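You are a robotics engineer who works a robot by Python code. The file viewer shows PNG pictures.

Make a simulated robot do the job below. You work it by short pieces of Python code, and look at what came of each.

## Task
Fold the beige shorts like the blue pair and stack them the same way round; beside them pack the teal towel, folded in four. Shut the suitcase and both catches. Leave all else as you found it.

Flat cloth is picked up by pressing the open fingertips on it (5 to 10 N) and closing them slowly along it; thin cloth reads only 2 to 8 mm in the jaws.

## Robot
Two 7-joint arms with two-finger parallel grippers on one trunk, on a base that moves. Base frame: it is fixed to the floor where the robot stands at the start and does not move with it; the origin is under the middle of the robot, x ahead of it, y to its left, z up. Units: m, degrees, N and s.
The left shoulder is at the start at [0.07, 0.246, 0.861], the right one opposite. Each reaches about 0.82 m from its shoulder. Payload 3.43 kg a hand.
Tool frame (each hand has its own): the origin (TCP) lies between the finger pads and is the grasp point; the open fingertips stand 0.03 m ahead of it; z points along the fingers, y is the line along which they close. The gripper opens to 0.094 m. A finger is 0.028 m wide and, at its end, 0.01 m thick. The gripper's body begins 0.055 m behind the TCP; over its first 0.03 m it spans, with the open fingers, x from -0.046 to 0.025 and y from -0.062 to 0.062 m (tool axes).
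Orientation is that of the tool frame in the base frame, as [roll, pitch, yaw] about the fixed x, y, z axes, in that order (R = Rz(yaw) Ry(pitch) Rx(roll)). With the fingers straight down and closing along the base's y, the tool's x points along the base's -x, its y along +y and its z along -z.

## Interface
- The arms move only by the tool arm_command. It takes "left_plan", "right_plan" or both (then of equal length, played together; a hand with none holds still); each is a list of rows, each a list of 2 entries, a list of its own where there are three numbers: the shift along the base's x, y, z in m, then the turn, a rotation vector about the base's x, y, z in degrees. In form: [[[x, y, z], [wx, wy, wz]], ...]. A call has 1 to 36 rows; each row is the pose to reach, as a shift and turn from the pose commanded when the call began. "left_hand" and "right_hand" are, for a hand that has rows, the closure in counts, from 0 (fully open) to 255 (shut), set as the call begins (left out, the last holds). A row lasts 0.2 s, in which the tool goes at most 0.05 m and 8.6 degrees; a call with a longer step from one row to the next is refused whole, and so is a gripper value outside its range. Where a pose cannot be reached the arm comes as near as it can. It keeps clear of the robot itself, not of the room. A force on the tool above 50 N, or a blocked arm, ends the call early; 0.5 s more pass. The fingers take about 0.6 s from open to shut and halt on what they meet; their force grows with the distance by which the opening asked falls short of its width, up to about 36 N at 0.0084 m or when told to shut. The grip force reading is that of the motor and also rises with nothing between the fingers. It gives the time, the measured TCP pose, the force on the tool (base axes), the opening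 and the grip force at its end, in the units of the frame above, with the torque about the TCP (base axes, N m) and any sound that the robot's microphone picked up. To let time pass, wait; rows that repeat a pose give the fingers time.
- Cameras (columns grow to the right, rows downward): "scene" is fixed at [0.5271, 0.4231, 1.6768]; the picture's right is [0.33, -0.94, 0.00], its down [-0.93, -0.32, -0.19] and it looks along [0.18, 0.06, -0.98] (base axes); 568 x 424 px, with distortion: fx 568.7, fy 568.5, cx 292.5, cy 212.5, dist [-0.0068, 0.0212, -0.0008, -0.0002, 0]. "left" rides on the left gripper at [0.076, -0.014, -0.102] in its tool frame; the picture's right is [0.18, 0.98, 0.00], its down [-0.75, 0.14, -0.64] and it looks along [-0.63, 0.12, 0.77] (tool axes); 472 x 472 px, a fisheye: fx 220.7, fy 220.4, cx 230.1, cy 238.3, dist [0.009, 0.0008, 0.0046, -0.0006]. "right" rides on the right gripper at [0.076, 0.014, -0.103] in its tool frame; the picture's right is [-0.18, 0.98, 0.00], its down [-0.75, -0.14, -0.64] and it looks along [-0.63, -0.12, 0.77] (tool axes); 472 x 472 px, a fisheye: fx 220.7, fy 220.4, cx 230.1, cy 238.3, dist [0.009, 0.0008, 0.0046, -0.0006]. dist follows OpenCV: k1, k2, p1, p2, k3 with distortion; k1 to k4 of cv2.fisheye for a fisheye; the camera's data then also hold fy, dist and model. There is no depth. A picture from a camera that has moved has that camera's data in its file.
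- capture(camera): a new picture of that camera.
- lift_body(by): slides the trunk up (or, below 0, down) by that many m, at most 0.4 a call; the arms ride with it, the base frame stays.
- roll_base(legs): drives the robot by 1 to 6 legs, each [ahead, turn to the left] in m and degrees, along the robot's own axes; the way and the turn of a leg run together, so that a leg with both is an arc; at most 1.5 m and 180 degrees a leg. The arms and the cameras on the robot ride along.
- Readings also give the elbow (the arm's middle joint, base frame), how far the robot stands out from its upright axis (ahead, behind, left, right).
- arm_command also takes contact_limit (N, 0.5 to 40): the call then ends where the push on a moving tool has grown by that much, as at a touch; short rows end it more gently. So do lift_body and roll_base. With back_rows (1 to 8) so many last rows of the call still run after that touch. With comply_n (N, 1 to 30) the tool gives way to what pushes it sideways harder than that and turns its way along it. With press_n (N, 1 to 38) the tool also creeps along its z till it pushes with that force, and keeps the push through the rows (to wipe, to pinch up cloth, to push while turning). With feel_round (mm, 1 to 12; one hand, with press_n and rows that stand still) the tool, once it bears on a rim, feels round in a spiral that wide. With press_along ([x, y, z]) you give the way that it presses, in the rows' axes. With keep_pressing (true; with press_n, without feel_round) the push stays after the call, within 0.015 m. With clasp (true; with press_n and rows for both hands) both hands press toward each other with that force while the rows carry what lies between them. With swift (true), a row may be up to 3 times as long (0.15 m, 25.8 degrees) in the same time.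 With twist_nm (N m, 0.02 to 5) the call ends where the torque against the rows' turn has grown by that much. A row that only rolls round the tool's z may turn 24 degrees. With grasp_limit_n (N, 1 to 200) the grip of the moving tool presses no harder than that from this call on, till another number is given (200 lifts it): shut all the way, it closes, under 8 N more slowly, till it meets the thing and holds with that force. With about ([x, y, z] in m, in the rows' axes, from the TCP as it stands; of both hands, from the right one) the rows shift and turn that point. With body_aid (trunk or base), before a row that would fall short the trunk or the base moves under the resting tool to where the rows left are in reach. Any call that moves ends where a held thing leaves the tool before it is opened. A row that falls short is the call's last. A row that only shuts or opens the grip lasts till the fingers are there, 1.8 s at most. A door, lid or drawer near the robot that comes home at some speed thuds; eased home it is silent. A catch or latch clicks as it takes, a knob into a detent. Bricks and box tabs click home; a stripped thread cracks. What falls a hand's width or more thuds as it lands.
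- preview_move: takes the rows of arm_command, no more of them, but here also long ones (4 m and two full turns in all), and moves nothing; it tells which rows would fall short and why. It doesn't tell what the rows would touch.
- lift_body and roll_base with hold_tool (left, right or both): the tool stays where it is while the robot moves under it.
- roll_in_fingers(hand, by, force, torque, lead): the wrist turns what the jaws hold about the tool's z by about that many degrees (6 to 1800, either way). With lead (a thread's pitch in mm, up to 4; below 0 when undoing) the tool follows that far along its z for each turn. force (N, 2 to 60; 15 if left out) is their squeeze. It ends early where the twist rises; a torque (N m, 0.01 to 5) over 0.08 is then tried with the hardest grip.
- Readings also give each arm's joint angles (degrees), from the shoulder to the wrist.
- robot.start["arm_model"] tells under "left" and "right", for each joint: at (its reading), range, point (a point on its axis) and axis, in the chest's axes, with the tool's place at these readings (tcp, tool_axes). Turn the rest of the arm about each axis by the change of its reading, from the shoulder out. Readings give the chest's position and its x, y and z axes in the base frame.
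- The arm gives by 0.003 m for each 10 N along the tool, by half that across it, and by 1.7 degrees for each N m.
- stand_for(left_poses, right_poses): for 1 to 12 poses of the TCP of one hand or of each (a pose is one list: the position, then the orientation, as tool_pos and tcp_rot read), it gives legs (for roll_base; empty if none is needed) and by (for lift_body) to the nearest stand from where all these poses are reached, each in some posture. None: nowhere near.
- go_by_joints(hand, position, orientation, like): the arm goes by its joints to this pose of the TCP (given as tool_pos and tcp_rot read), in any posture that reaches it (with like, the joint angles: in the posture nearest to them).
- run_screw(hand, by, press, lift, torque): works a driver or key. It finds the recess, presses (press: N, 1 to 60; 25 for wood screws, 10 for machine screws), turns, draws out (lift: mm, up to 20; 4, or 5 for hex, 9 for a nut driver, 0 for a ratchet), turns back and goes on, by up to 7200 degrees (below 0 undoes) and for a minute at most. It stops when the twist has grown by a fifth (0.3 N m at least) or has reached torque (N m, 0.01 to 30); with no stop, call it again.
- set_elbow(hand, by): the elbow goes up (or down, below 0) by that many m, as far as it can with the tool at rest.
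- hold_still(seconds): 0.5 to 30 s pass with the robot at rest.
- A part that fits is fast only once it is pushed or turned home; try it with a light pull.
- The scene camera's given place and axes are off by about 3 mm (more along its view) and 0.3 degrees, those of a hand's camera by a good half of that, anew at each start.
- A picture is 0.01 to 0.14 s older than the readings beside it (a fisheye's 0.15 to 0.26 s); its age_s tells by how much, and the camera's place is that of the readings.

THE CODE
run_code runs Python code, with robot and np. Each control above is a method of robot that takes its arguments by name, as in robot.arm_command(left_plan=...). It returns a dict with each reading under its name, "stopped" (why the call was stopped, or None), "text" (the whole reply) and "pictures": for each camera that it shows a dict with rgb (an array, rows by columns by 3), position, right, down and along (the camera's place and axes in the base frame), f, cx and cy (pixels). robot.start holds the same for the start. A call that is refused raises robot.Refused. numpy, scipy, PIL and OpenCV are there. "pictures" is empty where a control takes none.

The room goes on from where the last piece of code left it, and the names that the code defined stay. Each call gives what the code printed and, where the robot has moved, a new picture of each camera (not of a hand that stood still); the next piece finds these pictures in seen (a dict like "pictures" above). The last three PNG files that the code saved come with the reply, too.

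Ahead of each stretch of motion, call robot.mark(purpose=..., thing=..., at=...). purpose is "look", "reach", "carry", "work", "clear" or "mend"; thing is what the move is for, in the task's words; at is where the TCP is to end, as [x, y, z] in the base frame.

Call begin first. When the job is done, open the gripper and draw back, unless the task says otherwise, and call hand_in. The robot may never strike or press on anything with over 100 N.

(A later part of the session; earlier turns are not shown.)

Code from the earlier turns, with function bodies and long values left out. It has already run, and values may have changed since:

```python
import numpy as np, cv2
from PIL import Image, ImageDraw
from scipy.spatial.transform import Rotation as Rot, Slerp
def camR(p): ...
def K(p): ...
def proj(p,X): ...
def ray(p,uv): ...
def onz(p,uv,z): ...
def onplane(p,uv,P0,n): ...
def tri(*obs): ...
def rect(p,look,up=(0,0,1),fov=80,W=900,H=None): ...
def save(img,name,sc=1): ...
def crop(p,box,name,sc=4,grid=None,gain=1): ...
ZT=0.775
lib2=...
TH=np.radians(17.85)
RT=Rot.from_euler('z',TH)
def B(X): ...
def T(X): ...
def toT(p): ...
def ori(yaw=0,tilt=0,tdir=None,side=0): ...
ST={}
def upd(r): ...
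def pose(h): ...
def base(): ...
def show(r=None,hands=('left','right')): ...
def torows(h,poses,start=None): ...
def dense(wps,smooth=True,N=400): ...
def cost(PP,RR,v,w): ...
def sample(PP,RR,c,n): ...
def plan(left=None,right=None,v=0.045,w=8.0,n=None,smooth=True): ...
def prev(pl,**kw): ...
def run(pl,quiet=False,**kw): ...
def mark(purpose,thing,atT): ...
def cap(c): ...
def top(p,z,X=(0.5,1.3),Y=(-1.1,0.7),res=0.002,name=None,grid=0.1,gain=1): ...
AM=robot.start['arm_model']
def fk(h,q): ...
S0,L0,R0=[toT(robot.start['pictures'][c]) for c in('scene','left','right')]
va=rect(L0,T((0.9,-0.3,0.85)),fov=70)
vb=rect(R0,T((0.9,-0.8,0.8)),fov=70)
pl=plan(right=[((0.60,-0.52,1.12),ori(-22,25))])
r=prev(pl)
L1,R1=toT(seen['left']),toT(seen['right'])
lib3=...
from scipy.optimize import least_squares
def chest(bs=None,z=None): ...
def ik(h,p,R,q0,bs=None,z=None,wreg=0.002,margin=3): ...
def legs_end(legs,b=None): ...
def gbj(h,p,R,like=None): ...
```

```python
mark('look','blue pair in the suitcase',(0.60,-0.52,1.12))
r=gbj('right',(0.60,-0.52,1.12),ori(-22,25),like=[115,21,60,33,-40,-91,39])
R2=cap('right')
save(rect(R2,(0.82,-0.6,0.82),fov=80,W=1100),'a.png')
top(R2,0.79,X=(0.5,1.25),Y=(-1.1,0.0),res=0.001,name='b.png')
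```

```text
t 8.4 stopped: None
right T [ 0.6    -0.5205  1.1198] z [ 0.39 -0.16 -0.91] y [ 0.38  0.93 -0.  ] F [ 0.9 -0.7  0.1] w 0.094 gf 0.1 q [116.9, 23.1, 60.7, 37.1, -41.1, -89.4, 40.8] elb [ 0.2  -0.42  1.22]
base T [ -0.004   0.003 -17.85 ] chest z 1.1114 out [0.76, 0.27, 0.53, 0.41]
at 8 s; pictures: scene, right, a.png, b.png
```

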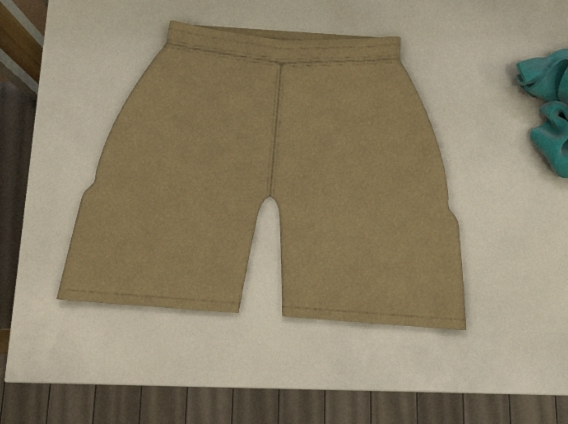

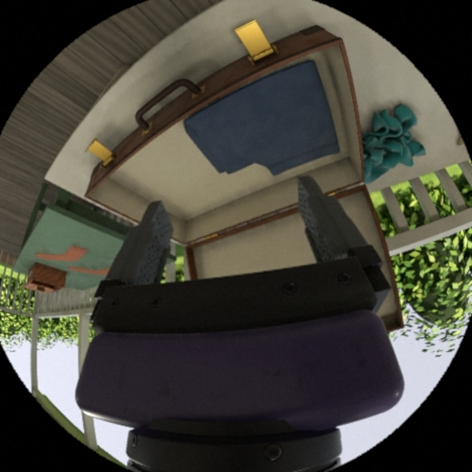

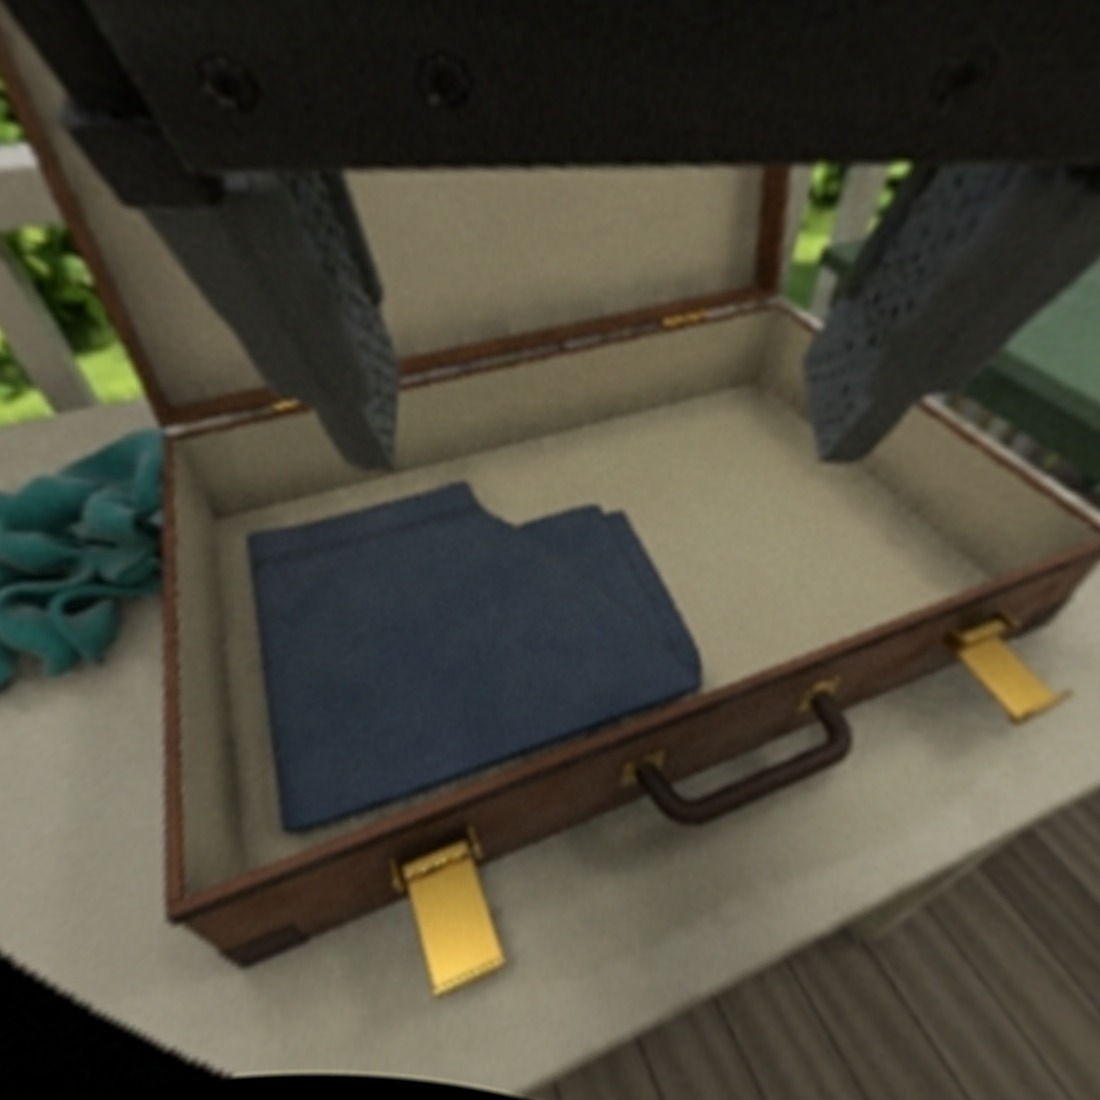

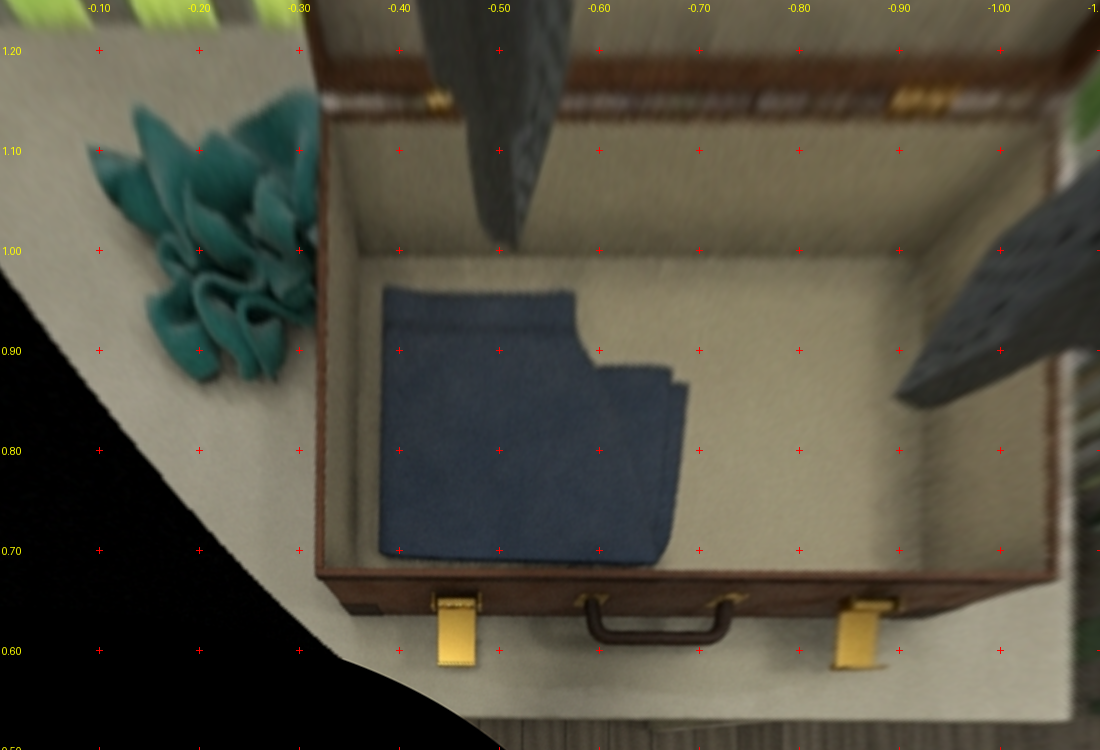

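```python
def capavg(c,n=6):
    ps=[cap(c) for _ in range(n)]; q=dict(ps[-1]); q['rgb']=np.mean([p['rgb'].astype(float) for p in ps],0).round().astype(np.uint8); return q
R2=capavg('right',8); print(ST['clock'])
im=top(R2,0.795,X=(0.66,1.0),Y=(-0.74,-0.34),res=0.0004)
g=im.astype(float); g=np.clip((g-25)*3.2,0,255).astype(np.uint8); save(g,'a.png')
v=rect(R2,(0.62,-0.45,0.83),fov=35,W=900); save(v,'b.png')
v2=rect(R2,(0.62,-0.83,0.83),fov=30,W=900); save(v2,'c.png')
```

```text
8.4
at 8 s; pictures: a.png, b.png, c.png
```

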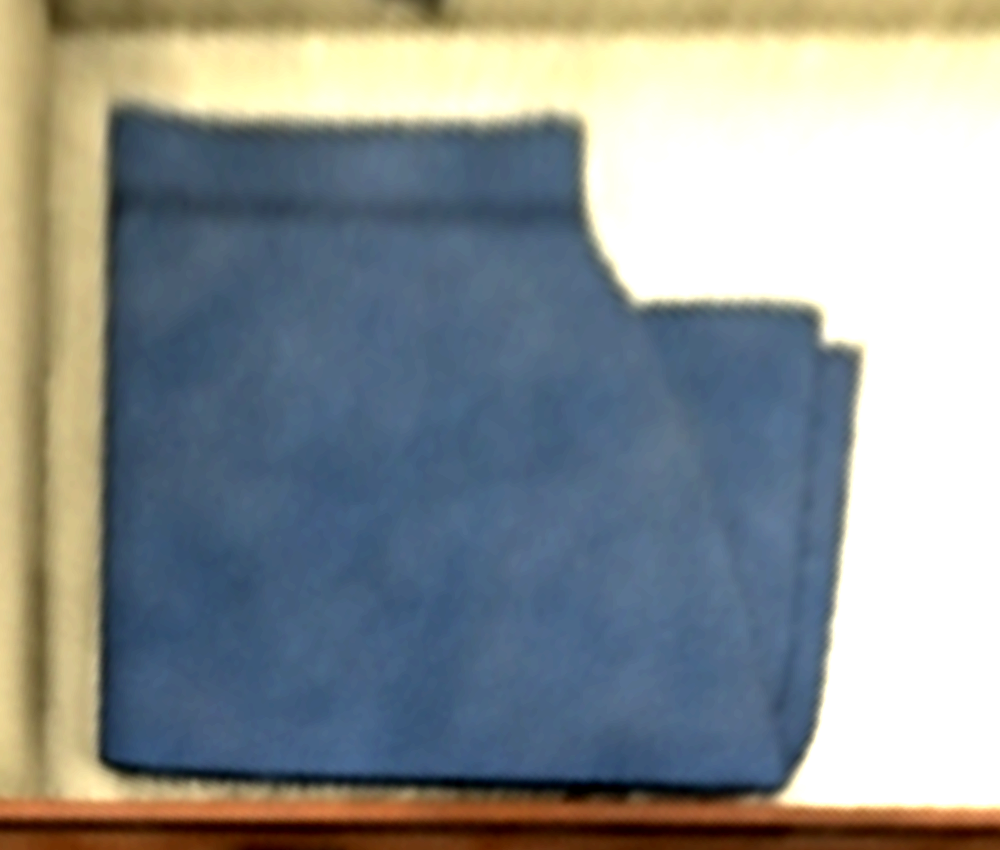

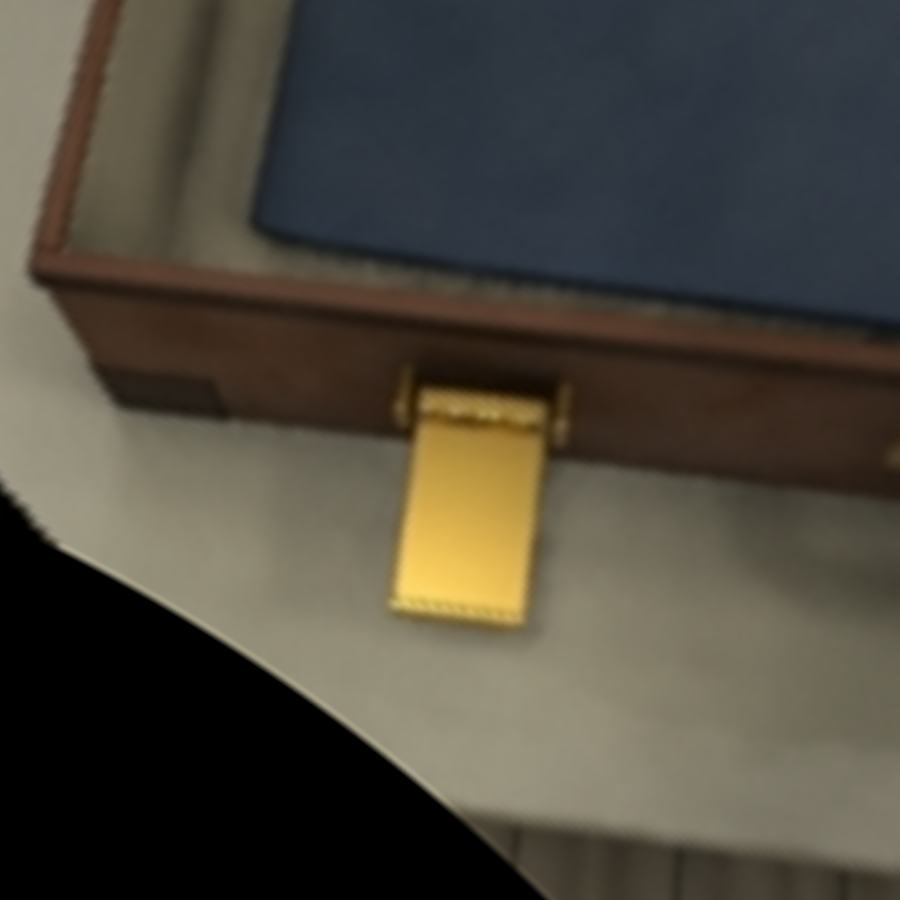

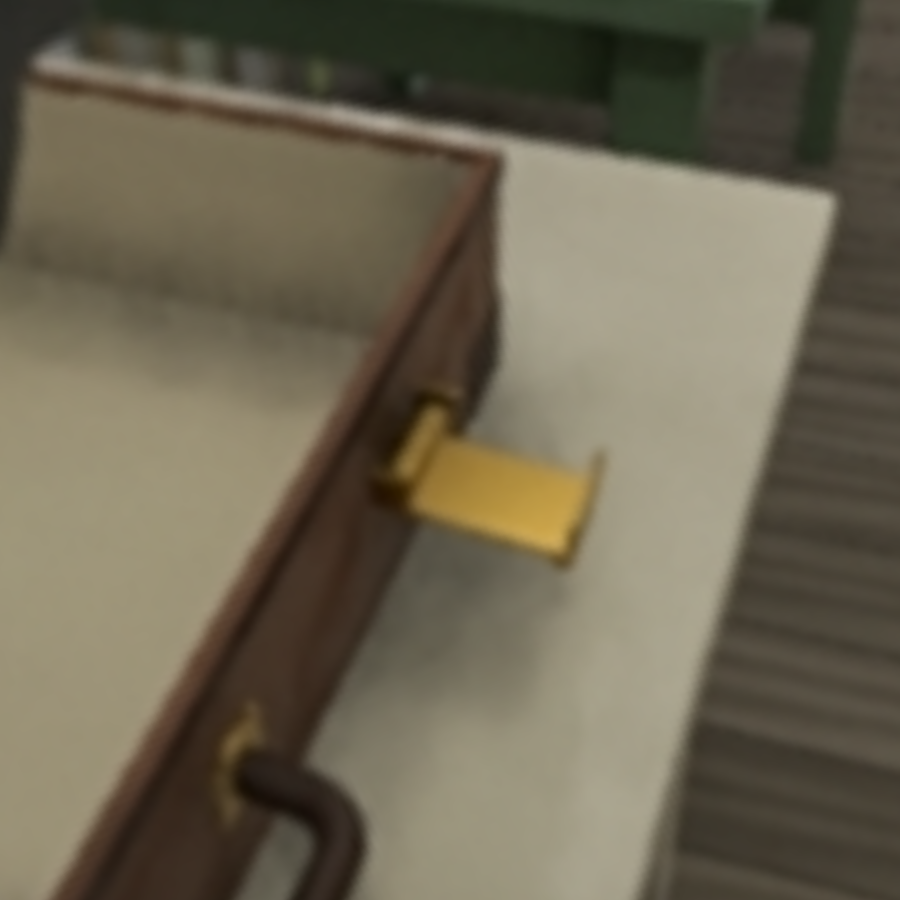

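```python
import time
va=rect(R2,(0.82,-0.6,0.82),fov=80,W=1100); vl=rect(L1,(0.85,-0.55,0.9),fov=60); vr=rect(R1,(0.8,-0.45,0.8),fov=70)
print('rim FL',tri((va,(168,917)),(vl,(543,578)),(vr,(484,526))))
print('bottom FL',tri((va,(243,966)),(vl,(541,644)),(vr,(480,576))))
print('rim BR',tri((va,(778,300)),(vl,(463,384))))
print('floor BR',tri((va,(756,387)),(vl,(469,428))))
print('catch L tip',tri((va,(436,994)),(vl,(617,590))))
print('blue waist',tri((va,(466,483)),(vl,(395,502))),tri((va,(598,506)),(vl,(466,489))))
vc=rect(R1,(0.0,0,0.3),up=(1,0,0),fov=70)
for z in(0.15,0.2,0.25,0.3):
    print(z,[(RT.apply(onz(vc,uv,z))).round(3).tolist() for uv in[(444,326),(534,353),(570,432),(540,513),(361,371),(385,448),(506,487)]])
def emu(poses,bs,z):
    c,Rc=chest(bs,z); c0,R0c=chest()
    return [(R0c.apply(Rc.inv().apply(np.asarray(p)-c))+c0,R0c*Rc.inv()*R) for p,R in poses]
t=time.time()
r=robot.preview_move(left_plan=torows('left',emu([((1.115,0.447,0.81),ori(0,35))],(0.45,0.3,-15),1.2)),right_plan=torows('right',emu([((0.686,0.59,0.81),ori(0,0))],(0.45,0.3,-15),1.2)))
print(r['text'],time.time()-t)
```

```text
rim FL (array([ 0.639 , -0.3463,  0.8682]), [3.9, 2.0, 1.4])
bottom FL (array([ 0.6388, -0.3476,  0.7811]), [0.9, 2.0, 1.8])
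rim BR (array([ 1.0199, -0.9461,  0.8619]), [3.7, 1.9])
floor BR (array([ 0.9942, -0.9222,  0.7813]), [0.5, 0.3])
catch L tip (array([ 0.5793, -0.4399,  0.8145]), [2.3, 0.8])
blue waist (array([ 0.9561, -0.5743,  0.7871]), [1.5, 0.9]) (array([ 0.8848, -0.675 ,  0.7816]), [2.2, 1.2])
0.15 [[0.183, 0.075, 0.15], [0.188, -0.103, 0.15], [0.063, -0.225, 0.15], [-0.119, -0.229, 0.15], [0.051, 0.202, 0.15], [-0.085, 0.114, 0.15], [-0.087, -0.144, 0.15]]
0.2 [[0.189, 0.075, 0.2], [0.194, -0.096, 0.2], [0.074, -0.212, 0.2], [-0.1, -0.216, 0.2], [0.063, 0.197, 0.2], [-0.068, 0.113, 0.2], [-0.07, -0.135, 0.2]]
0.25 [[0.196, 0.076, 0.25], [0.2, -0.088, 0.25], [0.085, -0.2, 0.25], [-0.082, -0.204, 0.25], [0.075, 0.192, 0.25], [-0.05, 0.111, 0.25], [-0.052, -0.125, 0.25]]
0.3 [[0.202, 0.076, 0.3], [0.207, -0.081, 0.3], [0.097, -0.188, 0.3], [-0.063, -0.191, 0.3], [0.087, 0.187, 0.3], [-0.033, 0.11, 0.3], [-0.035, -0.116, 0.3]]
right hand would fall short: row 1 (row 1: the arm would meet the robot's body; short by 0.192 m and 7.0 degrees; no clear posture reaches the last pose from here; with body_aid the robot looks for a place from which the rows are in reach) 0.4297029972076416
at 8 s; pictures: scene
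```

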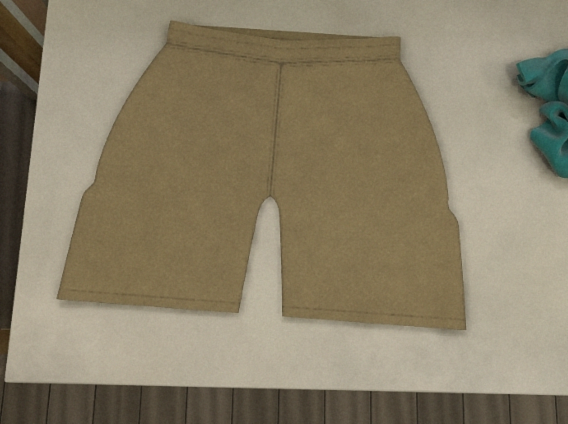

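```python
def rel(p,R):
    c0,R0c=chest(); return (R0c.apply(p)+c0,R0c*R)
for z in(0.0,-0.1,-0.2,-0.3,-0.4,-0.5):
    ps=[rel((0.42,0.05,z),ori(0,0))]+[rel((x,0.0,z),ori(-90,0)) for x in(0.35,)]+[rel((0.0,0.0,z),ori(-90,0))]
    r=robot.preview_move(left_plan=torows('left',ps)); print(z,r['text'][:200])
for z in(0.0,-0.1,-0.2,-0.3,-0.4):
    ps=[rel((0.35,0.1,z),ori(-90,80)),rel((0.3,0.0,z),ori(-90,80)),rel((0.0,0.0,z),ori(-90,80))]
    r=robot.preview_move(left_plan=torows('left',ps)); print(z,r['text'][:200])
```

```text
0.0 left hand would fall short: row 1, 2, 3 (row 1: the arm would meet the robot's body; short by 0.381 m and 0.0 degrees; no clear posture reaches the last pose from here; it does with the base -0.2 m ah
-0.1 left hand would fall short: row 1, 2, 3 (row 1: the arm would meet the robot's body; short by 0.414 m and 0.0 degrees; no clear posture reaches the last pose from here; it does with the base -0.2 m ah
-0.2 left hand would fall short: row 1, 2, 3 (row 1: the arm would meet the robot's body; short by 0.455 m and 0.0 degrees; no clear posture reaches the last pose from here; it does with the base -0.2 m ah
-0.3 left hand would fall short: row 1, 2, 3 (row 1: the arm would meet the robot's body; short by 0.51 m and 0.0 degrees; no clear posture reaches the last pose from here; it does with the base -0.1 m ahe
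-0.4 left hand would fall short: row 1, 2, 3 (row 1: the arm would meet the robot's body; short by 0.581 m and 0.0 degrees; no clear posture reaches the last pose from here; it does with the base -0.1 m ah
-0.5 left hand would fall short: row 1, 2, 3 (row 1: the arm would meet the robot's body; short by 0.633 m and 0.0 degrees; no clear posture reaches the last pose from here; it does with the base -0.1 m ah
0.0 left hand would fall short: row 1, 2, 3 (row 1: the arm would meet the robot's body; short by 0.324 m and 99.0 degrees; the last pose is in reach with the trunk moved by -0.4 m; with body_aid the robo
-0.1 left hand would fall short: row 1, 2, 3 (row 1: the arm would meet the robot's body; short by 0.358 m and 99.0 degrees; the last pose is in reach with the trunk moved by -0.5 m; with body_aid the robo
-0.2 left hand would fall short: row 1, 2, 3 (row 1: the arm would meet the robot's body; short by 0.402 m and 98.0 degrees; the last pose is in reach with the trunk moved by -0.65 m; with body_aid the rob
-0.3 left hand would fall short: row 1, 2, 3 (row 1: the arm would meet the robot's body; short by 0.454 m and 96.0 degrees; no clear posture reaches the last pose from here; it does with the base -0.1 m a
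-0.4 left hand would fall short: row 3 (row 3: joint 2, 7 at its end (1 is at the shoulder); short by 0.187 m and 0.0 degrees; no clear posture reaches the last pose from here; it does with the base -0.1 m
at 8 s; pictures: scene
```

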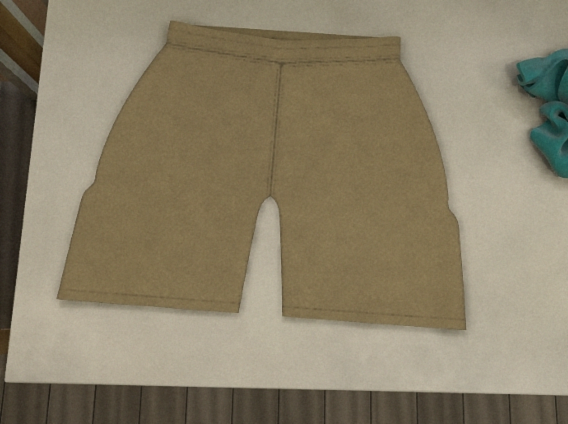

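```python
def short(t):
    import re
    return ' || '.join(re.sub(r'; (no clear|another|the last pose|with body_aid|it does).*','',l) for l in t.split('\n'))
for z in(0.0,-0.1,-0.2,-0.3,-0.4,-0.5):
    ps=[rel((0.42,-0.15,z),ori(0,0))]+[rel((x,0.0,z),ori(45,0)) for x in np.arange(0.36,-0.01,-0.03)]
    r=robot.preview_move(right_plan=torows('right',ps)); print(z,short(r['text']))
for z in(0.1,0.0,-0.1,-0.2,-0.3,-0.4):
    ps=[rel((0.45,-0.1,z),ori(45,45))]+[rel((x,0.0,z),ori(90,80)) for x in np.arange(0.36,-0.01,-0.03)]
    r=robot.preview_move(right_plan=torows('right',ps)); print(z,short(r['text']))
for z in(0.0,-0.1,-0.2,-0.3,-0.4):
    ps=[rel((0.4,0.55,-0.2),ori(0,0)),rel((0.42,0.15,z),ori(0,0))]+[rel((x,0.0,z),ori(-45,0)) for x in np.arange(0.36,-0.01,-0.03)]
    r=robot.preview_move(left_plan=torows('left',ps)); print(z,short(r['text']))
```

```text
0.0 right hand would fall short: row 8, 9, 10, 11, 12, 13, 14 (row 8: the arm would meet the robot's body; short by 0.013 m and 0.0 degrees
-0.1 right hand would fall short: row 7, 8, 9, 10, 11, 12, 13, 14 (row 7: the arm would meet the robot's body; short by 0.019 m and 0.0 degrees
-0.2 right hand would fall short: row 7, 8, 9, 10, 11, 12, 13, 14 (row 7: the arm would meet the robot's body; short by 0.019 m and 0.0 degrees
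-0.3 right hand would fall short: row 8, 9, 10, 11, 12, 13, 14 (row 8: the arm would meet the robot's body; short by 0.03 m and 0.0 degrees
-0.4 right hand would fall short: row 9, 10, 11, 12, 13, 14 (row 9: the arm would meet the robot's body; short by 0.015 m and 0.0 degrees
-0.5 right hand would fall short: row 13, 14 (row 13: the arm would meet the robot's body; short by 0.01 m and 0.0 degrees
0.1 right hand would fall short: row 5, 6, 7, 8, 9, 10, 11, 12, 13, 14 (row 5: joint 4 at its end (1 is at the shoulder); short by 0.01 m and 0.0 degrees
0.0 right hand would fall short: row 4, 5, 6, 7, 8, 9, 10, 11, 12, 13, 14 (row 4: joint 4 at its end (1 is at the shoulder); short by 0.018 m and 0.0 degrees
-0.1 right hand would fall short: row 4, 5, 6, 7, 8, 9, 10, 11, 12, 13, 14 (row 4: joint 4 at its end (1 is at the shoulder); short by 0.011 m and 0.0 degrees
-0.2 right hand would fall short: row 6, 7, 8, 9, 10, 11, 12, 13, 14 (row 6: joint 4 at its end (1 is at the shoulder); short by 0.015 m and 0.0 degrees
-0.3 right hand would fall short: row 14 (row 14: the arm would meet the robot's body; short by 0.011 m and 0.0 degrees
-0.4 right hand would fall short: row 14 (row 14: the arm would meet the robot's body; short by 0.011 m and 0.0 degrees
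0.0 left hand would fall short: row 2, 3, 4, 5, 6, 7, 8, 9, 10, 11, 12, 13, 14, 15 (row 2: the arm would meet the robot's body; short by 0.173 m and 0.0 degrees
-0.1 left hand would fall short: row 2, 3, 4, 5, 6, 7, 8, 9, 10, 11, 12, 13, 14, 15 (row 2: the arm would meet the robot's body; short by 0.083 m and 0.0 degrees
-0.2 left hand would fall short: row 8, 9, 10, 11, 12, 13, 14, 15 (row 8: the arm would meet the robot's body; short by 0.02 m and 0.0 degrees
-0.3 left hand would fall short: row 2, 9, 10, 11, 12, 13, 14, 15 (row 2: the arm would meet the robot's body; short by 0.043 m and 0.0 degrees
-0.4 left hand would fall short: row 2, 10, 11, 12, 13, 14, 15 (row 2: the arm would meet the robot's body; short by 0.009 m and 0.0 degrees
at 8 s; pictures: scene
```

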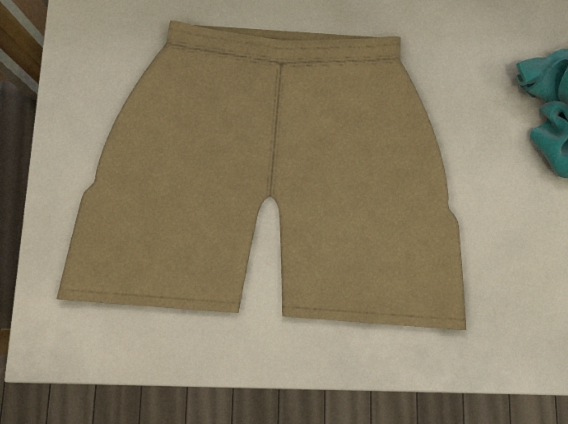

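```python
import re,itertools
C0=np.array([0.835,0.282,0]); a=np.radians(-3.1); U=np.array([np.cos(a),np.sin(a),0]); Nn=np.array([-np.sin(a),np.cos(a),0]); EZ=np.array([0,0,1.])
def arc(u,r,R0,R1,n=10,k=0.9,e=1.4,rend=None):
    out=[]; sl=Slerp([0,1],Rot.concatenate([R0,R1]))
    for t in np.linspace(0,1,n+1):
        c,s=np.cos(np.pi*t),np.sin(np.pi*t); rho=(abs(c)**e+abs(s)**e)**(-1/e)
        rr=r if (c>0 or rend is None) else rend
        tip=C0+U*u+Nn*rr*rho*c+EZ*(0.782+k*r*rho*s+0.01*t); R=sl(t)
        out.append((tip-0.03*R.as_matrix()[:,2],R))
    return out
def test(Lp,Rp,bs,z,viaL=(0.4,0.5,-0.15),viaR=(0.45,-0.3,-0.1)):
    up=lambda P:[(P[0][0]+EZ*0.08,P[0][1])]
    l=[rel(viaL,ori(0,0))]+emu(up(Lp)+Lp,bs,z); r_=[rel(viaR,ori(0,10))]+emu(up(Rp)+Rp,bs,z)
    t=robot.preview_move(left_plan=torows('left',l),right_plan=torows('right',r_))['text']
    return short(t)
t0=time.time()
for bs,z in [((0.42,0.25,10),1.1),((0.42,0.2,20),1.15),((0.45,0.2,20),1.2),((0.45,0.15,25),1.2),((0.40,0.15,30),1.1),((0.45,0.25,10),1.2)]:
    for tl in(30,60):
        Rp=arc(0.27,0.18,ori(5,40),ori(5,35)); Lp=arc(-0.165,0.30,ori(0,0),ori(0,tl,tdir=-70))
        print(bs,z,tl,test(Lp,Rp,bs,z))
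print(time.time()-t0)
```

```text
(0.42, 0.25, 10) 1.1 30 left hand would fall short: row 4, 5, 6, 7, 8, 9, 10, 11, 12, 13 (row 4: joint 4 at its end (1 is at the shoulder); short by 0.044 m and 2.0 degrees
(0.42, 0.25, 10) 1.1 60 left hand would fall short: row 4, 5, 6, 7, 8, 9, 10, 11, 12, 13 (row 4: joint 4 at its end (1 is at the shoulder); short by 0.043 m and 3.0 degrees
(0.42, 0.2, 20) 1.15 30 left hand would fall short: row 9, 10, 11, 12, 13 (row 9: the arm would meet the robot's body; short by 0.018 m and 1.0 degrees
(0.42, 0.2, 20) 1.15 60 left hand would fall short: row 6, 7, 8, 9, 10, 11, 12, 13 (row 6: joint 1 at its end (1 is at the shoulder); short by 0.055 m and 4.0 degrees
(0.45, 0.2, 20) 1.2 30 left hand would fall short: row 6, 7, 8, 9, 10, 11, 12, 13 (row 6: joint 4 at its end (1 is at the shoulder); short by 0.073 m and 3.0 degrees
(0.45, 0.2, 20) 1.2 60 left hand would fall short: row 6, 7, 8, 9, 10, 11, 12, 13 (row 6: joint 4 at its end (1 is at the shoulder); short by 0.072 m and 6.0 degrees
(0.45, 0.15, 25) 1.2 30 left hand would fall short: row 7, 8, 9, 10, 11, 12, 13 (row 7: joint 1, 4 at its end (1 is at the shoulder); short by 0.031 m and 1.0 degrees || right hand would fall short: row 3 (row 3: joint 2 at its end (1 is at the shoulder); short by 0.04 m and 0.0 degrees
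(0.45, 0.15, 25) 1.2 60 left hand would fall short: row 7, 8, 9, 10, 11, 12, 13 (row 7: joint 1, 4 at its end (1 is at the shoulder); short by 0.049 m and 4.0 degrees || right hand would fall short: row 3 (row 3: joint 2 at its end (1 is at the shoulder); short by 0.04 m and 0.0 degrees
(0.4, 0.15, 30) 1.1 30 left hand would fall short: row 10, 11, 12, 13 (row 10: the arm would meet the robot's body; short by 0.018 m and 1.0 degrees
(0.4, 0.15, 30) 1.1 60 left hand would fall short: row 11, 12, 13 (row 11: the arm would meet the robot's body; short by 0.077 m and 6.0 degrees
(0.45, 0.25, 10) 1.2 30 left hand would fall short: row 4, 5, 6, 7, 8, 9, 10, 11, 12, 13 (row 4: joint 4 at its end (1 is at the shoulder); short by 0.021 m and 1.0 degrees || right hand would fall short: row 3 (row 3: the arm would meet the robot's body; short by 0.031 m and 0.0 degrees
(0.45, 0.25, 10) 1.2 60 left hand would fall short: row 4, 5, 6, 7, 8, 9, 10, 11, 12, 13 (row 4: joint 4 at its end (1 is at the shoulder); short by 0.019 m and 1.0 degrees || right hand would fall short: row 3 (row 3: the arm would meet the robot's body; short by 0.031 m and 0.0 degrees
5.221821546554565
at 8 s; pictures: scene
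```

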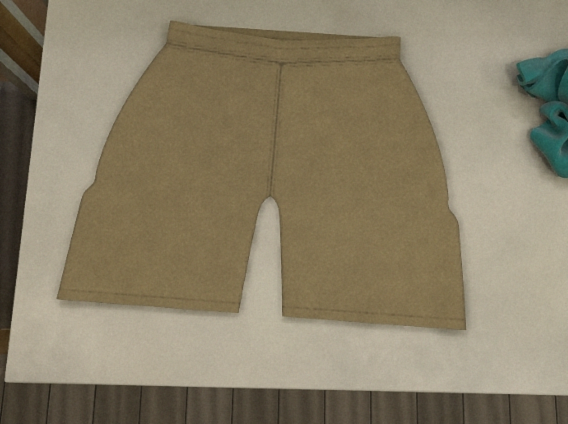

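```python
from scipy.optimize import differential_evolution
def tipat(u,r,t,k=0.9,e=1.4):
    c,s=np.cos(np.pi*t),np.sin(np.pi*t); rho=(abs(c)**e+abs(s)**e)**(-1/e)
    return C0+U*u+Nn*r*rho*c+EZ*(0.782+k*r*rho*s+0.01*t)
def zdir(ax,ay):
    v=np.array([np.tan(np.radians(ax)),np.tan(np.radians(ay)),-1]); return v/np.linalg.norm(v)
def segd(p,a,b):
    t=np.clip((p-a)@(b-a)/((b-a)@(b-a)),0,1); return np.linalg.norm(p-a-t*(b-a))
def margins(b,zs,tipW,zW,tipH,zH):
    c,s=np.cos(np.radians(b[2])),np.sin(np.radians(b[2])); M=np.array([[c,s,0],[-s,c,0],[0,0,1]]); o=np.array([b[0],b[1],zs])
    wW=M@(tipW-0.22*zW-o); wH=M@(tipH-0.22*zH-o); tH=M@(tipH-0.08*zH-o)
    SR=np.array([0.07,-0.246,0]); SL=np.array([0.07,0.246,0])
    dR=np.linalg.norm(wW-SR); dL=np.linalg.norm(wH-SL)
    def box(p): return np.linalg.norm(np.maximum(np.abs(p-np.array([0.02,0,0]))-np.array([0.11,0.2,0.19]),0))
    ang=np.degrees(np.arctan2((wW-SR)[1],np.hypot((wW-SR)[0],(wW-SR)[2])))
    el=SR+(wW-SR)*0.42+np.array([0,-0.08,0.03])
    sep=min(min(segd(p,SR,el),segd(p,el,wW)) for p in(wH,tH))
    return [0.61-dR,0.61-dL,dL-0.27,box(wH)-0.09,box(tH)-0.1,sep-0.15,(48-ang)/200,(wH[0]-0.07)*np.tan(np.radians(50))-wH[2]]
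def obj(x,ret=False,single=False):
    X,Y,hd,zs,a,tn,ts=x[:7]; o=x[7:].reshape(3,4); ms=[]
    bA=np.array([X,Y,hd]); bB=legs_end([(a,tn)],bA)
    def at(t,b):
        oo=[np.interp(t,[0,ts,1],o[:,i]) for i in range(4)]
        return margins(b,zs,tipat(0.27,0.18,t),zdir(*oo[:2]),tipat(-0.165,0.30,t),zdir(*oo[2:]))
    for t in np.linspace(0,ts,4): ms.append(at(t,bA))
    ms.append(at(ts,legs_end([(a/2,tn/2)],bA)))
    for t in np.linspace(ts,1,4): ms.append(at(t,bB))
    ms=np.array(ms); col=min(0.51-(b[0]-0.07*np.cos(np.radians(b[2]))+0.125*abs(np.sin(np.radians(b[2])))) for b in(bA,bB))
    if ret: return ms,bA,bB
    return -min(ms.min(),col+0.05)+1e-4*np.abs(o).mean()+5e-5*abs(tn)
bnds=[(0.3,0.55),(-0.2,0.4),(-10,80),(1.05,1.35),(-0.3,0.3),(-90,30),(0.3,0.8),
      (0,45),(-0.1,12),(-25,40),(-5,15), (-10,55),(-20,45),(-30,45),(-35,30), (0,45),(0,40),(-25,30),(-15,30)]
t0=time.time()
res=differential_evolution(obj,bnds,maxiter=120,popsize=8,seed=1,polish=False,tol=1e-4)
print(time.time()-t0,res.fun,res.x.round(2)); ms,bA,bB=obj(res.x,True); print(ms.round(3),bA,bB)
```

```text
22.82230806350708 -0.06640548847223796 [  0.4    0.08  64.08   1.14  -0.15 -22.92   0.53  37.6    6.94  28.47   0.99  47.38  39.86  -7.14 -18.21  31.1   39.91  -6.91 -11.71]
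[[0.072 0.086 0.254 0.311 0.342 0.234 0.308 0.713]
 [0.15  0.114 0.226 0.28  0.276 0.209 0.336 0.534]
 [0.22  0.113 0.227 0.227 0.196 0.19  0.382 0.374]
 [0.277 0.105 0.235 0.134 0.078 0.101 0.462 0.218]
 [0.184 0.099 0.241 0.23  0.175 0.164 0.348 0.333]
 [0.07  0.087 0.253 0.308 0.257 0.165 0.266 0.426]
 [0.097 0.123 0.217 0.219 0.172 0.136 0.306 0.383]
 [0.1   0.122 0.218 0.151 0.107 0.12  0.338 0.382]
 [0.082 0.089 0.251 0.099 0.077 0.082 0.36  0.43 ]] [ 0.4015  0.0848 64.0823] [ 0.3137 -0.0301 41.1584]
at 8 s; pictures: none, as the robot has not moved
```

```python
b2=list(bnds); b2[4]=(-1e-6,1e-6); b2[5]=(-1e-6,1e-6); b2[6]=(0.49,0.51)
for seed in(1,2):
    res1=differential_evolution(obj,b2,maxiter=150,popsize=8,seed=seed,polish=False,tol=1e-4)
    print(res1.fun,res1.x.round(2)); ms,bA,bB=obj(res1.x,True); print(ms.round(3),bA,bB)
```

```text
-0.01058002737359098 [  0.36   0.1   62.71   1.25  -0.     0.     0.51  37.52  11.57  27.68   7.33  -3.84  -3.08 -27.65 -34.36  16.    22.61  -4.7  -15.  ]
[[0.013 0.037 0.303 0.307 0.38  0.237 0.317 0.809]
 [0.047 0.051 0.289 0.307 0.301 0.238 0.35  0.676]
 [0.054 0.029 0.311 0.294 0.231 0.222 0.386 0.584]
 [0.049 0.015 0.325 0.23  0.13  0.139 0.429 0.481]
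 [0.049 0.015 0.325 0.23  0.13  0.139 0.429 0.481]
 [0.049 0.015 0.325 0.23  0.13  0.139 0.429 0.481]
 [0.105 0.052 0.288 0.096 0.012 0.062 0.474 0.358]
 [0.127 0.051 0.289 0.013 0.012 0.013 0.503 0.29 ]
 [0.109 0.014 0.326 0.022 0.118 0.07  0.501 0.28 ]] [ 0.3637  0.0968 62.7114] [ 0.3637  0.0968 62.7114]
-0.009707826775730833 [  0.37   0.09  62.99   1.26  -0.     0.     0.51  41.12  11.84  39.15  -3.84   1.54  -1.75 -29.15 -34.76   9.54   1.61  -5.47 -14.03]
[[0.013 0.028 0.312 0.332 0.392 0.245 0.31  0.858]
 [0.055 0.055 0.285 0.321 0.308 0.239 0.342 0.707]
 [0.072 0.034 0.306 0.303 0.235 0.221 0.38  0.601]
 [0.073 0.015 0.325 0.23  0.129 0.142 0.425 0.488]
 [0.073 0.015 0.325 0.23  0.129 0.142 0.425 0.488]
 [0.073 0.015 0.325 0.23  0.129 0.142 0.425 0.488]
 [0.108 0.052 0.288 0.097 0.011 0.06  0.458 0.365]
 [0.119 0.051 0.289 0.011 0.012 0.013 0.478 0.296]
 [0.106 0.015 0.325 0.021 0.118 0.076 0.478 0.283]] [ 0.3692  0.0909 62.9882] [ 0.3692  0.0909 62.9882]
at 8 s; pictures: none, as the robot has not moved
```

```python
def solve_arc(b0,tgt):
    d=np.array(tgt[:2])-b0[:2]; ch=np.degrees(np.arctan2(d[1],d[0])); L=np.linalg.norm(d)
    tau=2*(ch-b0[2]); ln=L if abs(tau)<1e-3 else L*np.radians(tau/2)/np.sin(np.radians(tau/2))
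    return [[round(ln,3),round(tau,1)],[0,round(tgt[2]-b0[2]-tau,1)]]
A=(0.40,0.085,64.); legs=solve_arc(base(),A); print(legs,legs_end(legs))
c0,Rc=chest(); hr=Rc.inv().apply(pose('right')[0]-c0)
for f in np.linspace(0,1,9):
    b=legs_end([(legs[0][0]*f,legs[0][1]*f)]); c,R=chest(b); print(b.round(2),(R.apply(hr)+c).round(2))
print('lid top',onplane(vl,(417,183),(0,-0.945,0),(0,1,0)),onplane(vl,(432,205),(0,-0.945,0),(0,1,0)))
def oz(yaw,ax,ay):
    z=zdir(ax,ay); return ori(yaw,np.degrees(np.arccos(-z[2])),np.degrees(np.arctan2(z[1],z[0])))
def foldpath(u,r,keys,ts):
    sl=Slerp([k[0] for k in keys],Rot.concatenate([k[1] for k in keys]))
    return [(tipat(u,r,t)-0.03*sl(t).as_matrix()[:,2],sl(t)) for t in ts]
kW=[(0,ori(5,25)),(0.52,oz(5,35,35)),(1,oz(5,28,40))]; kH=[(0,ori(0,12)),(0.52,oz(0,0,-10)),(1,oz(0,0,0))]
t1=np.linspace(0,0.52,6); t2=np.linspace(0.52,1,6); zs=1.11; leg=(-0.15,-23)
def seq(u,r,k):
    p1=foldpath(u,r,k,t1); p2=foldpath(u,r,k,t2)
    return emu([(p1[0][0]+EZ*0.08,p1[0][1])]+p1,A,zs)+emu([p1[-1]],legs_end([(leg[0]/2,leg[1]/2)],A),zs)+emu(p2,legs_end([leg],A),zs)
print(short(robot.preview_move(left_plan=torows('left',seq(-0.165,0.3,kH)),right_plan=torows('right',seq(0.27,0.18,kW)))['text']))
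print(short(robot.preview_move(left_plan=torows('left',[rel((0.4,0.5,-0.15),ori(0,0))]+seq(-0.165,0.3,kH)),right_plan=torows('right',[pose('right')]+seq(0.27,0.18,kW)))['text']))
pH=foldpath(-0.165,0.3,kH,[0])[0]
for q0 in ([60,30,0,60,0,-90,0],[100,20,-60,70,60,-100,-24],[80,40,-80,70,60,-100,-24]):
    print(ik('left',pH[0]+EZ*0.08,pH[1],q0,bs=A))
```

```text
[[np.float64(0.431), np.float64(58.7)], [0, np.float64(23.1)]] [ 0.4004  0.085  63.95  ]
[ -0.     0.   -17.85] [ 0.6  -0.52  1.12]
[  0.05  -0.01 -10.51] [ 0.71 -0.45  1.12]
[ 0.1  -0.02 -3.18] [ 0.82 -0.37  1.12]
[ 0.16 -0.02  4.16] [ 0.91 -0.28  1.12]
[ 0.21 -0.01 11.5 ] [ 0.99 -0.17  1.12]
[ 0.26  0.01 18.84] [ 1.06 -0.05  1.12]
[ 0.31  0.03 26.18] [1.11 0.07 1.12]
[ 0.36  0.05 33.51] [1.14 0.2  1.12]
[ 0.4   0.08 40.85] [1.16 0.33 1.12]
lid top [ 1.1113 -0.945   1.2203] [ 1.0815 -0.945   1.1839]
left hand would fall short: row 1, 2, 3, 4, 5, 6, 7, 8, 9, 10, 11, 12, 13, 14 (row 1: the arm would meet the robot's body; short by 0.536 m and 56.0 degrees
left hand would fall short: row 13 (row 13: the arm would meet the robot's body; short by 0.033 m and 1.0 degrees
(array([116.9,  -3.3,  40.6,  69.5, -19.9, -57.5,  -5.2]), 0.0, 0.0, array([0.36, 0.48, 1.22]))
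(array([126.3, -20. ,  17.2,  69.5,  20.7, -52.6, -28.7]), 0.0, 0.0, array([0.41, 0.42, 1.25]))
(array([126.3, -20. ,  17.2,  69.5,  20.7, -52.6, -28.7]), 0.0, 0.0, array([0.41, 0.42, 1.25]))
at 8 s; pictures: scene
```

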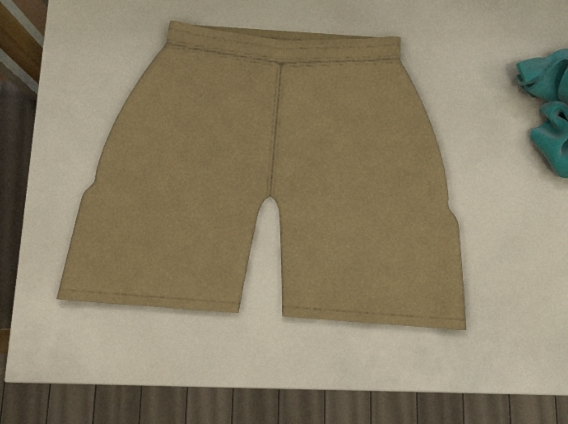

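```python
for leg in[(-0.15,-30),(-0.18,-28),(-0.18,-34),(-0.2,-25)]:
  for zs in(1.11,1.16):
    for kH in([(0,ori(0,12)),(0.52,oz(0,0,-10)),(1,oz(0,0,0))],[(0,ori(0,12)),(0.52,oz(0,0,-20)),(0.85,oz(0,0,-15)),(1,oz(0,0,0))]):
        print(leg,zs,len(kH),short(robot.preview_move(left_plan=torows('left',[rel((0.4,0.5,-0.15),ori(0,0))]+seq(-0.165,0.3,kH)),right_plan=torows('right',[pose('right')]+seq(0.27,0.18,kW)))['text']))
```

```text
(-0.15, -30) 1.11 3 left hand would fall short: row 14 (row 14: the arm would meet the robot's body; short by 0.074 m and 2.0 degrees
(-0.15, -30) 1.11 4 left hand would fall short: row 14 (row 14: the arm would meet the robot's body; short by 0.058 m and 5.0 degrees
(-0.15, -30) 1.16 3 left hand would fall short: row 13 (row 13: the arm would meet the robot's body; short by 0.036 m and 1.0 degrees
(-0.15, -30) 1.16 4 left hand would fall short: row 13 (row 13: the arm would meet the robot's body; short by 0.008 m and 0.0 degrees
(-0.18, -28) 1.11 3 left hand would fall short: row 13 (row 13: the arm would meet the robot's body; short by 0.009 m and 0.0 degrees
(-0.18, -28) 1.11 4 left hand would fall short: row 14 (row 14: the arm would meet the robot's body; short by 0.064 m and 5.0 degrees
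(-0.18, -28) 1.16 3 left hand would fall short: row 13 (row 13: the arm would meet the robot's body; short by 0.036 m and 1.0 degrees
(-0.18, -28) 1.16 4 left hand would fall short: row 14 (row 14: the arm would meet the robot's body; short by 0.077 m and 6.0 degrees
(-0.18, -34) 1.11 3 left hand would fall short: row 14 (row 14: the arm would meet the robot's body; short by 0.048 m and 1.0 degrees || right hand would fall short: row 10, 11 (row 10: the arm is stretched; short by 0.024 m and 1.0 degrees
(-0.18, -34) 1.11 4 left hand would fall short: row 14 (row 14: the arm would meet the robot's body; short by 0.039 m and 3.0 degrees || right hand would fall short: row 10, 11 (row 10: the arm is stretched; short by 0.024 m and 1.0 degrees
(-0.18, -34) 1.16 3 left hand would fall short: row 13 (row 13: the arm would meet the robot's body; short by 0.011 m and 0.0 degrees || right hand would fall short: row 10, 11 (row 10: the arm is stretched; short by 0.028 m and 2.0 degrees
(-0.18, -34) 1.16 4 left hand would fall short: row 14 (row 14: the arm would meet the robot's body; short by 0.067 m and 5.0 degrees || right hand would fall short: row 10, 11 (row 10: the arm is stretched; short by 0.028 m and 2.0 degrees
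(-0.2, -25) 1.11 3 left hand would fall short: row 13 (row 13: the arm would meet the robot's body; short by 0.012 m and 0.0 degrees
(-0.2, -25) 1.11 4 left hand would fall short: row 14 (row 14: the arm would meet the robot's body; short by 0.067 m and 5.0 degrees
(-0.2, -25) 1.16 3 left hand would fall short: row 13 (row 13: the arm would meet the robot's body; short by 0.036 m and 1.0 degrees
(-0.2, -25) 1.16 4 left hand would fall short: row 14 (row 14: the arm would meet the robot's body; short by 0.067 m and 5.0 degrees
at 8 s; pictures: scene
```

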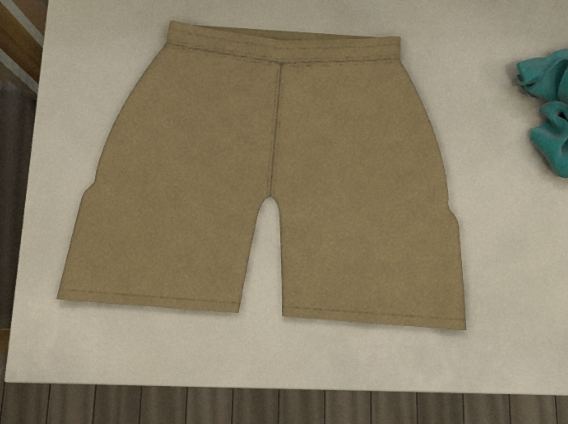

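```python
leg=(-0.16,-27); zs=1.11
kH=[(0,ori(0,12)),(0.52,oz(0,0,-10)),(1,oz(0,0,0))]
sL=seq(-0.165,0.3,kH); sR=seq(0.27,0.18,kW)
for via in([rel((0.4,0.5,-0.15),ori(0,0))],[rel((0.3,0.55,-0.35),ori(0,0)),rel((0.45,0.3,-0.35),ori(0,40))]):
    park=[rel((0.3,-0.6,-0.2),ori(0,0))]*(len(sL)+len(via))
    print('parked',robot.preview_move(left_plan=torows('left',via+sL),right_plan=torows('right',park))['text'])
    print('both',robot.preview_move(left_plan=torows('left',via+sL),right_plan=torows('right',[pose('right')]*len(via)+sR))['text'])
q=[116.9,-3.3,40.6,69.5,-19.9,-57.5,-5.2]; qr=ST['right_joint angles']
c0,Rc=chest()
for (p,R),(pr,Rr) in zip(sL,sR):
    q,e,_,el=ik('left',p,R,q); qr,er,_,elr=ik('right',pr,Rr,qr)
    print(Rc.inv().apply(p-c0).round(2),q,e,Rc.inv().apply(el-c0).round(2),'|',Rc.inv().apply(pr-c0).round(2),qr,er,Rc.inv().apply(elr-c0).round(2))
```

```text
parked left hand would fall short: row 13 (row 13: the arm would meet the robot's body; short by 0.012 m and 0.0 degrees; another posture of the arm reaches the last pose; with body_aid the robot looks for a place from which the rows are in reach)
both left hand would fall short: row 13 (row 13: the arm would meet the robot's body; short by 0.012 m and 0.0 degrees; another posture of the arm reaches the last pose; with body_aid the robot looks for a place from which the rows are in reach)
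parked left hand would fall short: row 3, 4, 5, 6, 7, 8, 9, 10, 11, 12 (row 3: joint 7 at its end (1 is at the shoulder); short by 0.096 m and 18.0 degrees; another posture of the arm reaches the last pose; with body_aid the robot looks for a place from which the rows are in reach)
both left hand would fall short: row 3, 4, 5, 6, 7, 8, 9, 10, 11, 12 (row 3: joint 7 at its end (1 is at the shoulder); short by 0.096 m and 18.0 degrees; another posture of the arm reaches the last pose; with body_aid the robot looks for a place from which the rows are in reach)
[ 0.58 -0.03 -0.22] [117.1  -3.2  40.7  69.6 -19.8 -57.6  -5.2] 0.0 [0.34 0.21 0.11] | [ 0.63 -0.47 -0.22] [116.5  42.8  34.1  69.8 -64.8 -68.7 100.7] 0.0 [ 0.28 -0.43  0.08]
[ 0.58 -0.03 -0.3 ] [107.7  -6.   37.2  65.5 -24.2 -50.1  -7.8] 0.0 [0.35 0.19 0.07] | [ 0.63 -0.47 -0.3 ] [105.8  39.9  33.9  64.8 -68.7 -59.2 100.9] 0.0 [ 0.3  -0.42  0.04]
[ 0.54 -0.05 -0.22] [119.8  -4.8  41.5  74.4 -18.4 -58.4  -1.2] 0.0 [0.33 0.2  0.12] | [ 0.61 -0.48 -0.25] [119.3  50.2  30.2  80.8 -78.7 -57.9 106.4] 0.0 [ 0.26 -0.46  0.08]
[ 0.49 -0.07 -0.15] [129.5  -4.7  46.5  80.8 -12.1 -65.9   5.8] 0.0 [0.31 0.2  0.17] | [ 0.57 -0.5  -0.21] [132.3  63.4  27.   94.  -88.7 -60.1 109.3] 0.0 [ 0.2  -0.5   0.08]
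[ 0.44 -0.09 -0.1 ] [137.5  -5.3  52.2  84.7  -4.9 -73.5  13.1] 0.0 [0.28 0.19 0.2 ] | [ 0.54 -0.51 -0.18] [142.4  83.2  29.8 104.8 -97.4 -69.8 107. ] 0.0 [ 0.12 -0.53  0.02]
[ 0.37 -0.12 -0.05] [144.6  -6.8  59.2  86.7   3.2 -80.7  21.5] 0.0 [0.25 0.18 0.22] | [ 0.5  -0.53 -0.16] [ 142.7  104.3   42.7  114.  -101.2  -79.7   99. ] 0.0 [ 0.06 -0.53 -0.05]
[ 0.29 -0.16 -0.03] [150.6 -10.5  67.3  88.3  10.2 -83.6  30.4] 0.0 [0.21 0.16 0.24] | [ 0.44 -0.55 -0.14] [ 140.   122.    54.2  121.5 -100.9  -81.4   87.1] 0.0 [-0.   -0.51 -0.11]
[ 0.4  -0.08 -0.03] [146.8  -0.9  54.7  87.8   7.8 -85.3  29.7] 0.0 [0.24 0.22 0.23] | [ 0.64 -0.42 -0.14] [116.9  69.6  56.3  95.4 -96.9 -50.7  95.5] 0.0 [ 0.19 -0.51  0.04]
[ 0.49  0.03 -0.03] [144.5   8.9  43.5  84.9   5.5 -87.9  29.4] 0.0 [0.25 0.27 0.22] | [ 0.8  -0.25 -0.14] [ 96.3  26.6  73.3  46.7 -75.7 -46.9  68.7] 0.0001 [ 0.34 -0.36  0.02]
[ 0.43 -0.03 -0.06] [146.8   1.8  46.9  92.5   3.1 -76.8  33.7] 0.0 [0.24 0.23 0.23] | [ 0.77 -0.29 -0.16] [ 96.6  37.5  72.1  59.3 -78.1 -43.2  69.4] 0.0 [ 0.31 -0.41  0.02]
[ 0.39 -0.08 -0.11] [147.   -7.   49.7  95.6   1.  -67.3  37.5] 0.0 [0.24 0.19 0.23] | [ 0.74 -0.32 -0.19] [ 94.9  44.9  72.   65.8 -78.4 -39.6  66.3] 0.0 [ 0.29 -0.43  0.01]
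[ 0.36 -0.12 -0.16] [146.1 -17.2  51.7  95.1  -0.6 -59.5  41.2] 0.0 [0.23 0.14 0.22] | [ 0.72 -0.35 -0.22] [ 91.7  50.4  72.7  69.  -76.6 -36.   60.5] 0.0 [ 0.27 -0.45 -0.  ]
[ 0.32 -0.16 -0.22] [129.1 -20.   60.   91.3 -26.  -61.4  63.6] 0.0 [0.28 0.12 0.16] | [ 0.7  -0.37 -0.25] [ 86.7  54.3  74.6  69.7 -72.5 -32.3  52. ] 0.0 [ 0.26 -0.47 -0.02]
[ 0.3  -0.19 -0.29] [ 97.3 -20.   69.4  84.2 -57.3 -80.3  86.9] 0.0001 [0.33 0.12 0.02] | [ 0.69 -0.39 -0.3 ] [ 78.9  55.4  78.8  66.8 -65.5 -29.1  40.1] 0.0 [ 0.25 -0.47 -0.04]
at 8 s; pictures: scene
```

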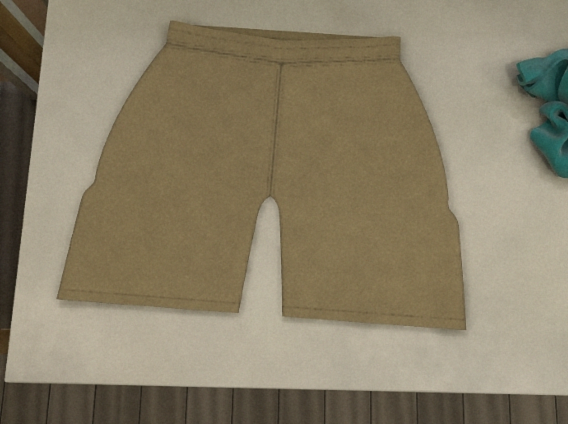

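```python
mark('reach','beige shorts',(1.115,0.447,0.89))
r=upd(robot.roll_base(legs=[[0.431,58.7],[0,23.1]])); show(r)
pH=foldpath(-0.165,0.3,kH,[0])[0]
for q0 in ([95,5,80,69,-60,-80,10],[85,5,95,69,-70,-90,10]):
    print(ik('left',pH[0]+EZ*0.08,pH[1],q0))
```

```text
t 14.4 stopped: None
left T [0.1646 0.6107 1.2114] z [ 0. -0. -1.] y [-0.89  0.45 -0.  ] F [ 0.2 -0.5 -0.6] w 0.094 gf 0.0 q [167.4, -13.6, -53.2, 95.7, 51.8, -106.0, -19.5] elb [0.3  0.31 1.39]
right T [1.0237 0.5935 1.1201] z [ 0.22  0.36 -0.91] y [-0.86  0.51 -0.  ] F [1.2 1.2 0.4] w 0.094 gf 0.1 q [116.9, 22.8, 60.4, 36.5, -40.5, -89.8, 40.6] elb [0.86 0.22 1.22]
base T [ 0.416  0.083 63.45 ] chest z 1.1111 out [0.76, 0.27, 0.52, 0.4]
(array([ 95.3,  14.7,  76.8,  74.5, -57.7, -80.6,  17.6]), 0.0, 0.0, array([0.31, 0.53, 1.13]))
(array([ 84.7,  15.8,  91.9,  74.5, -66.7, -92. ,  22.5]), 0.0, 0.0, array([0.31, 0.53, 1.09]))
at 14 s; pictures: scene, right, left
```

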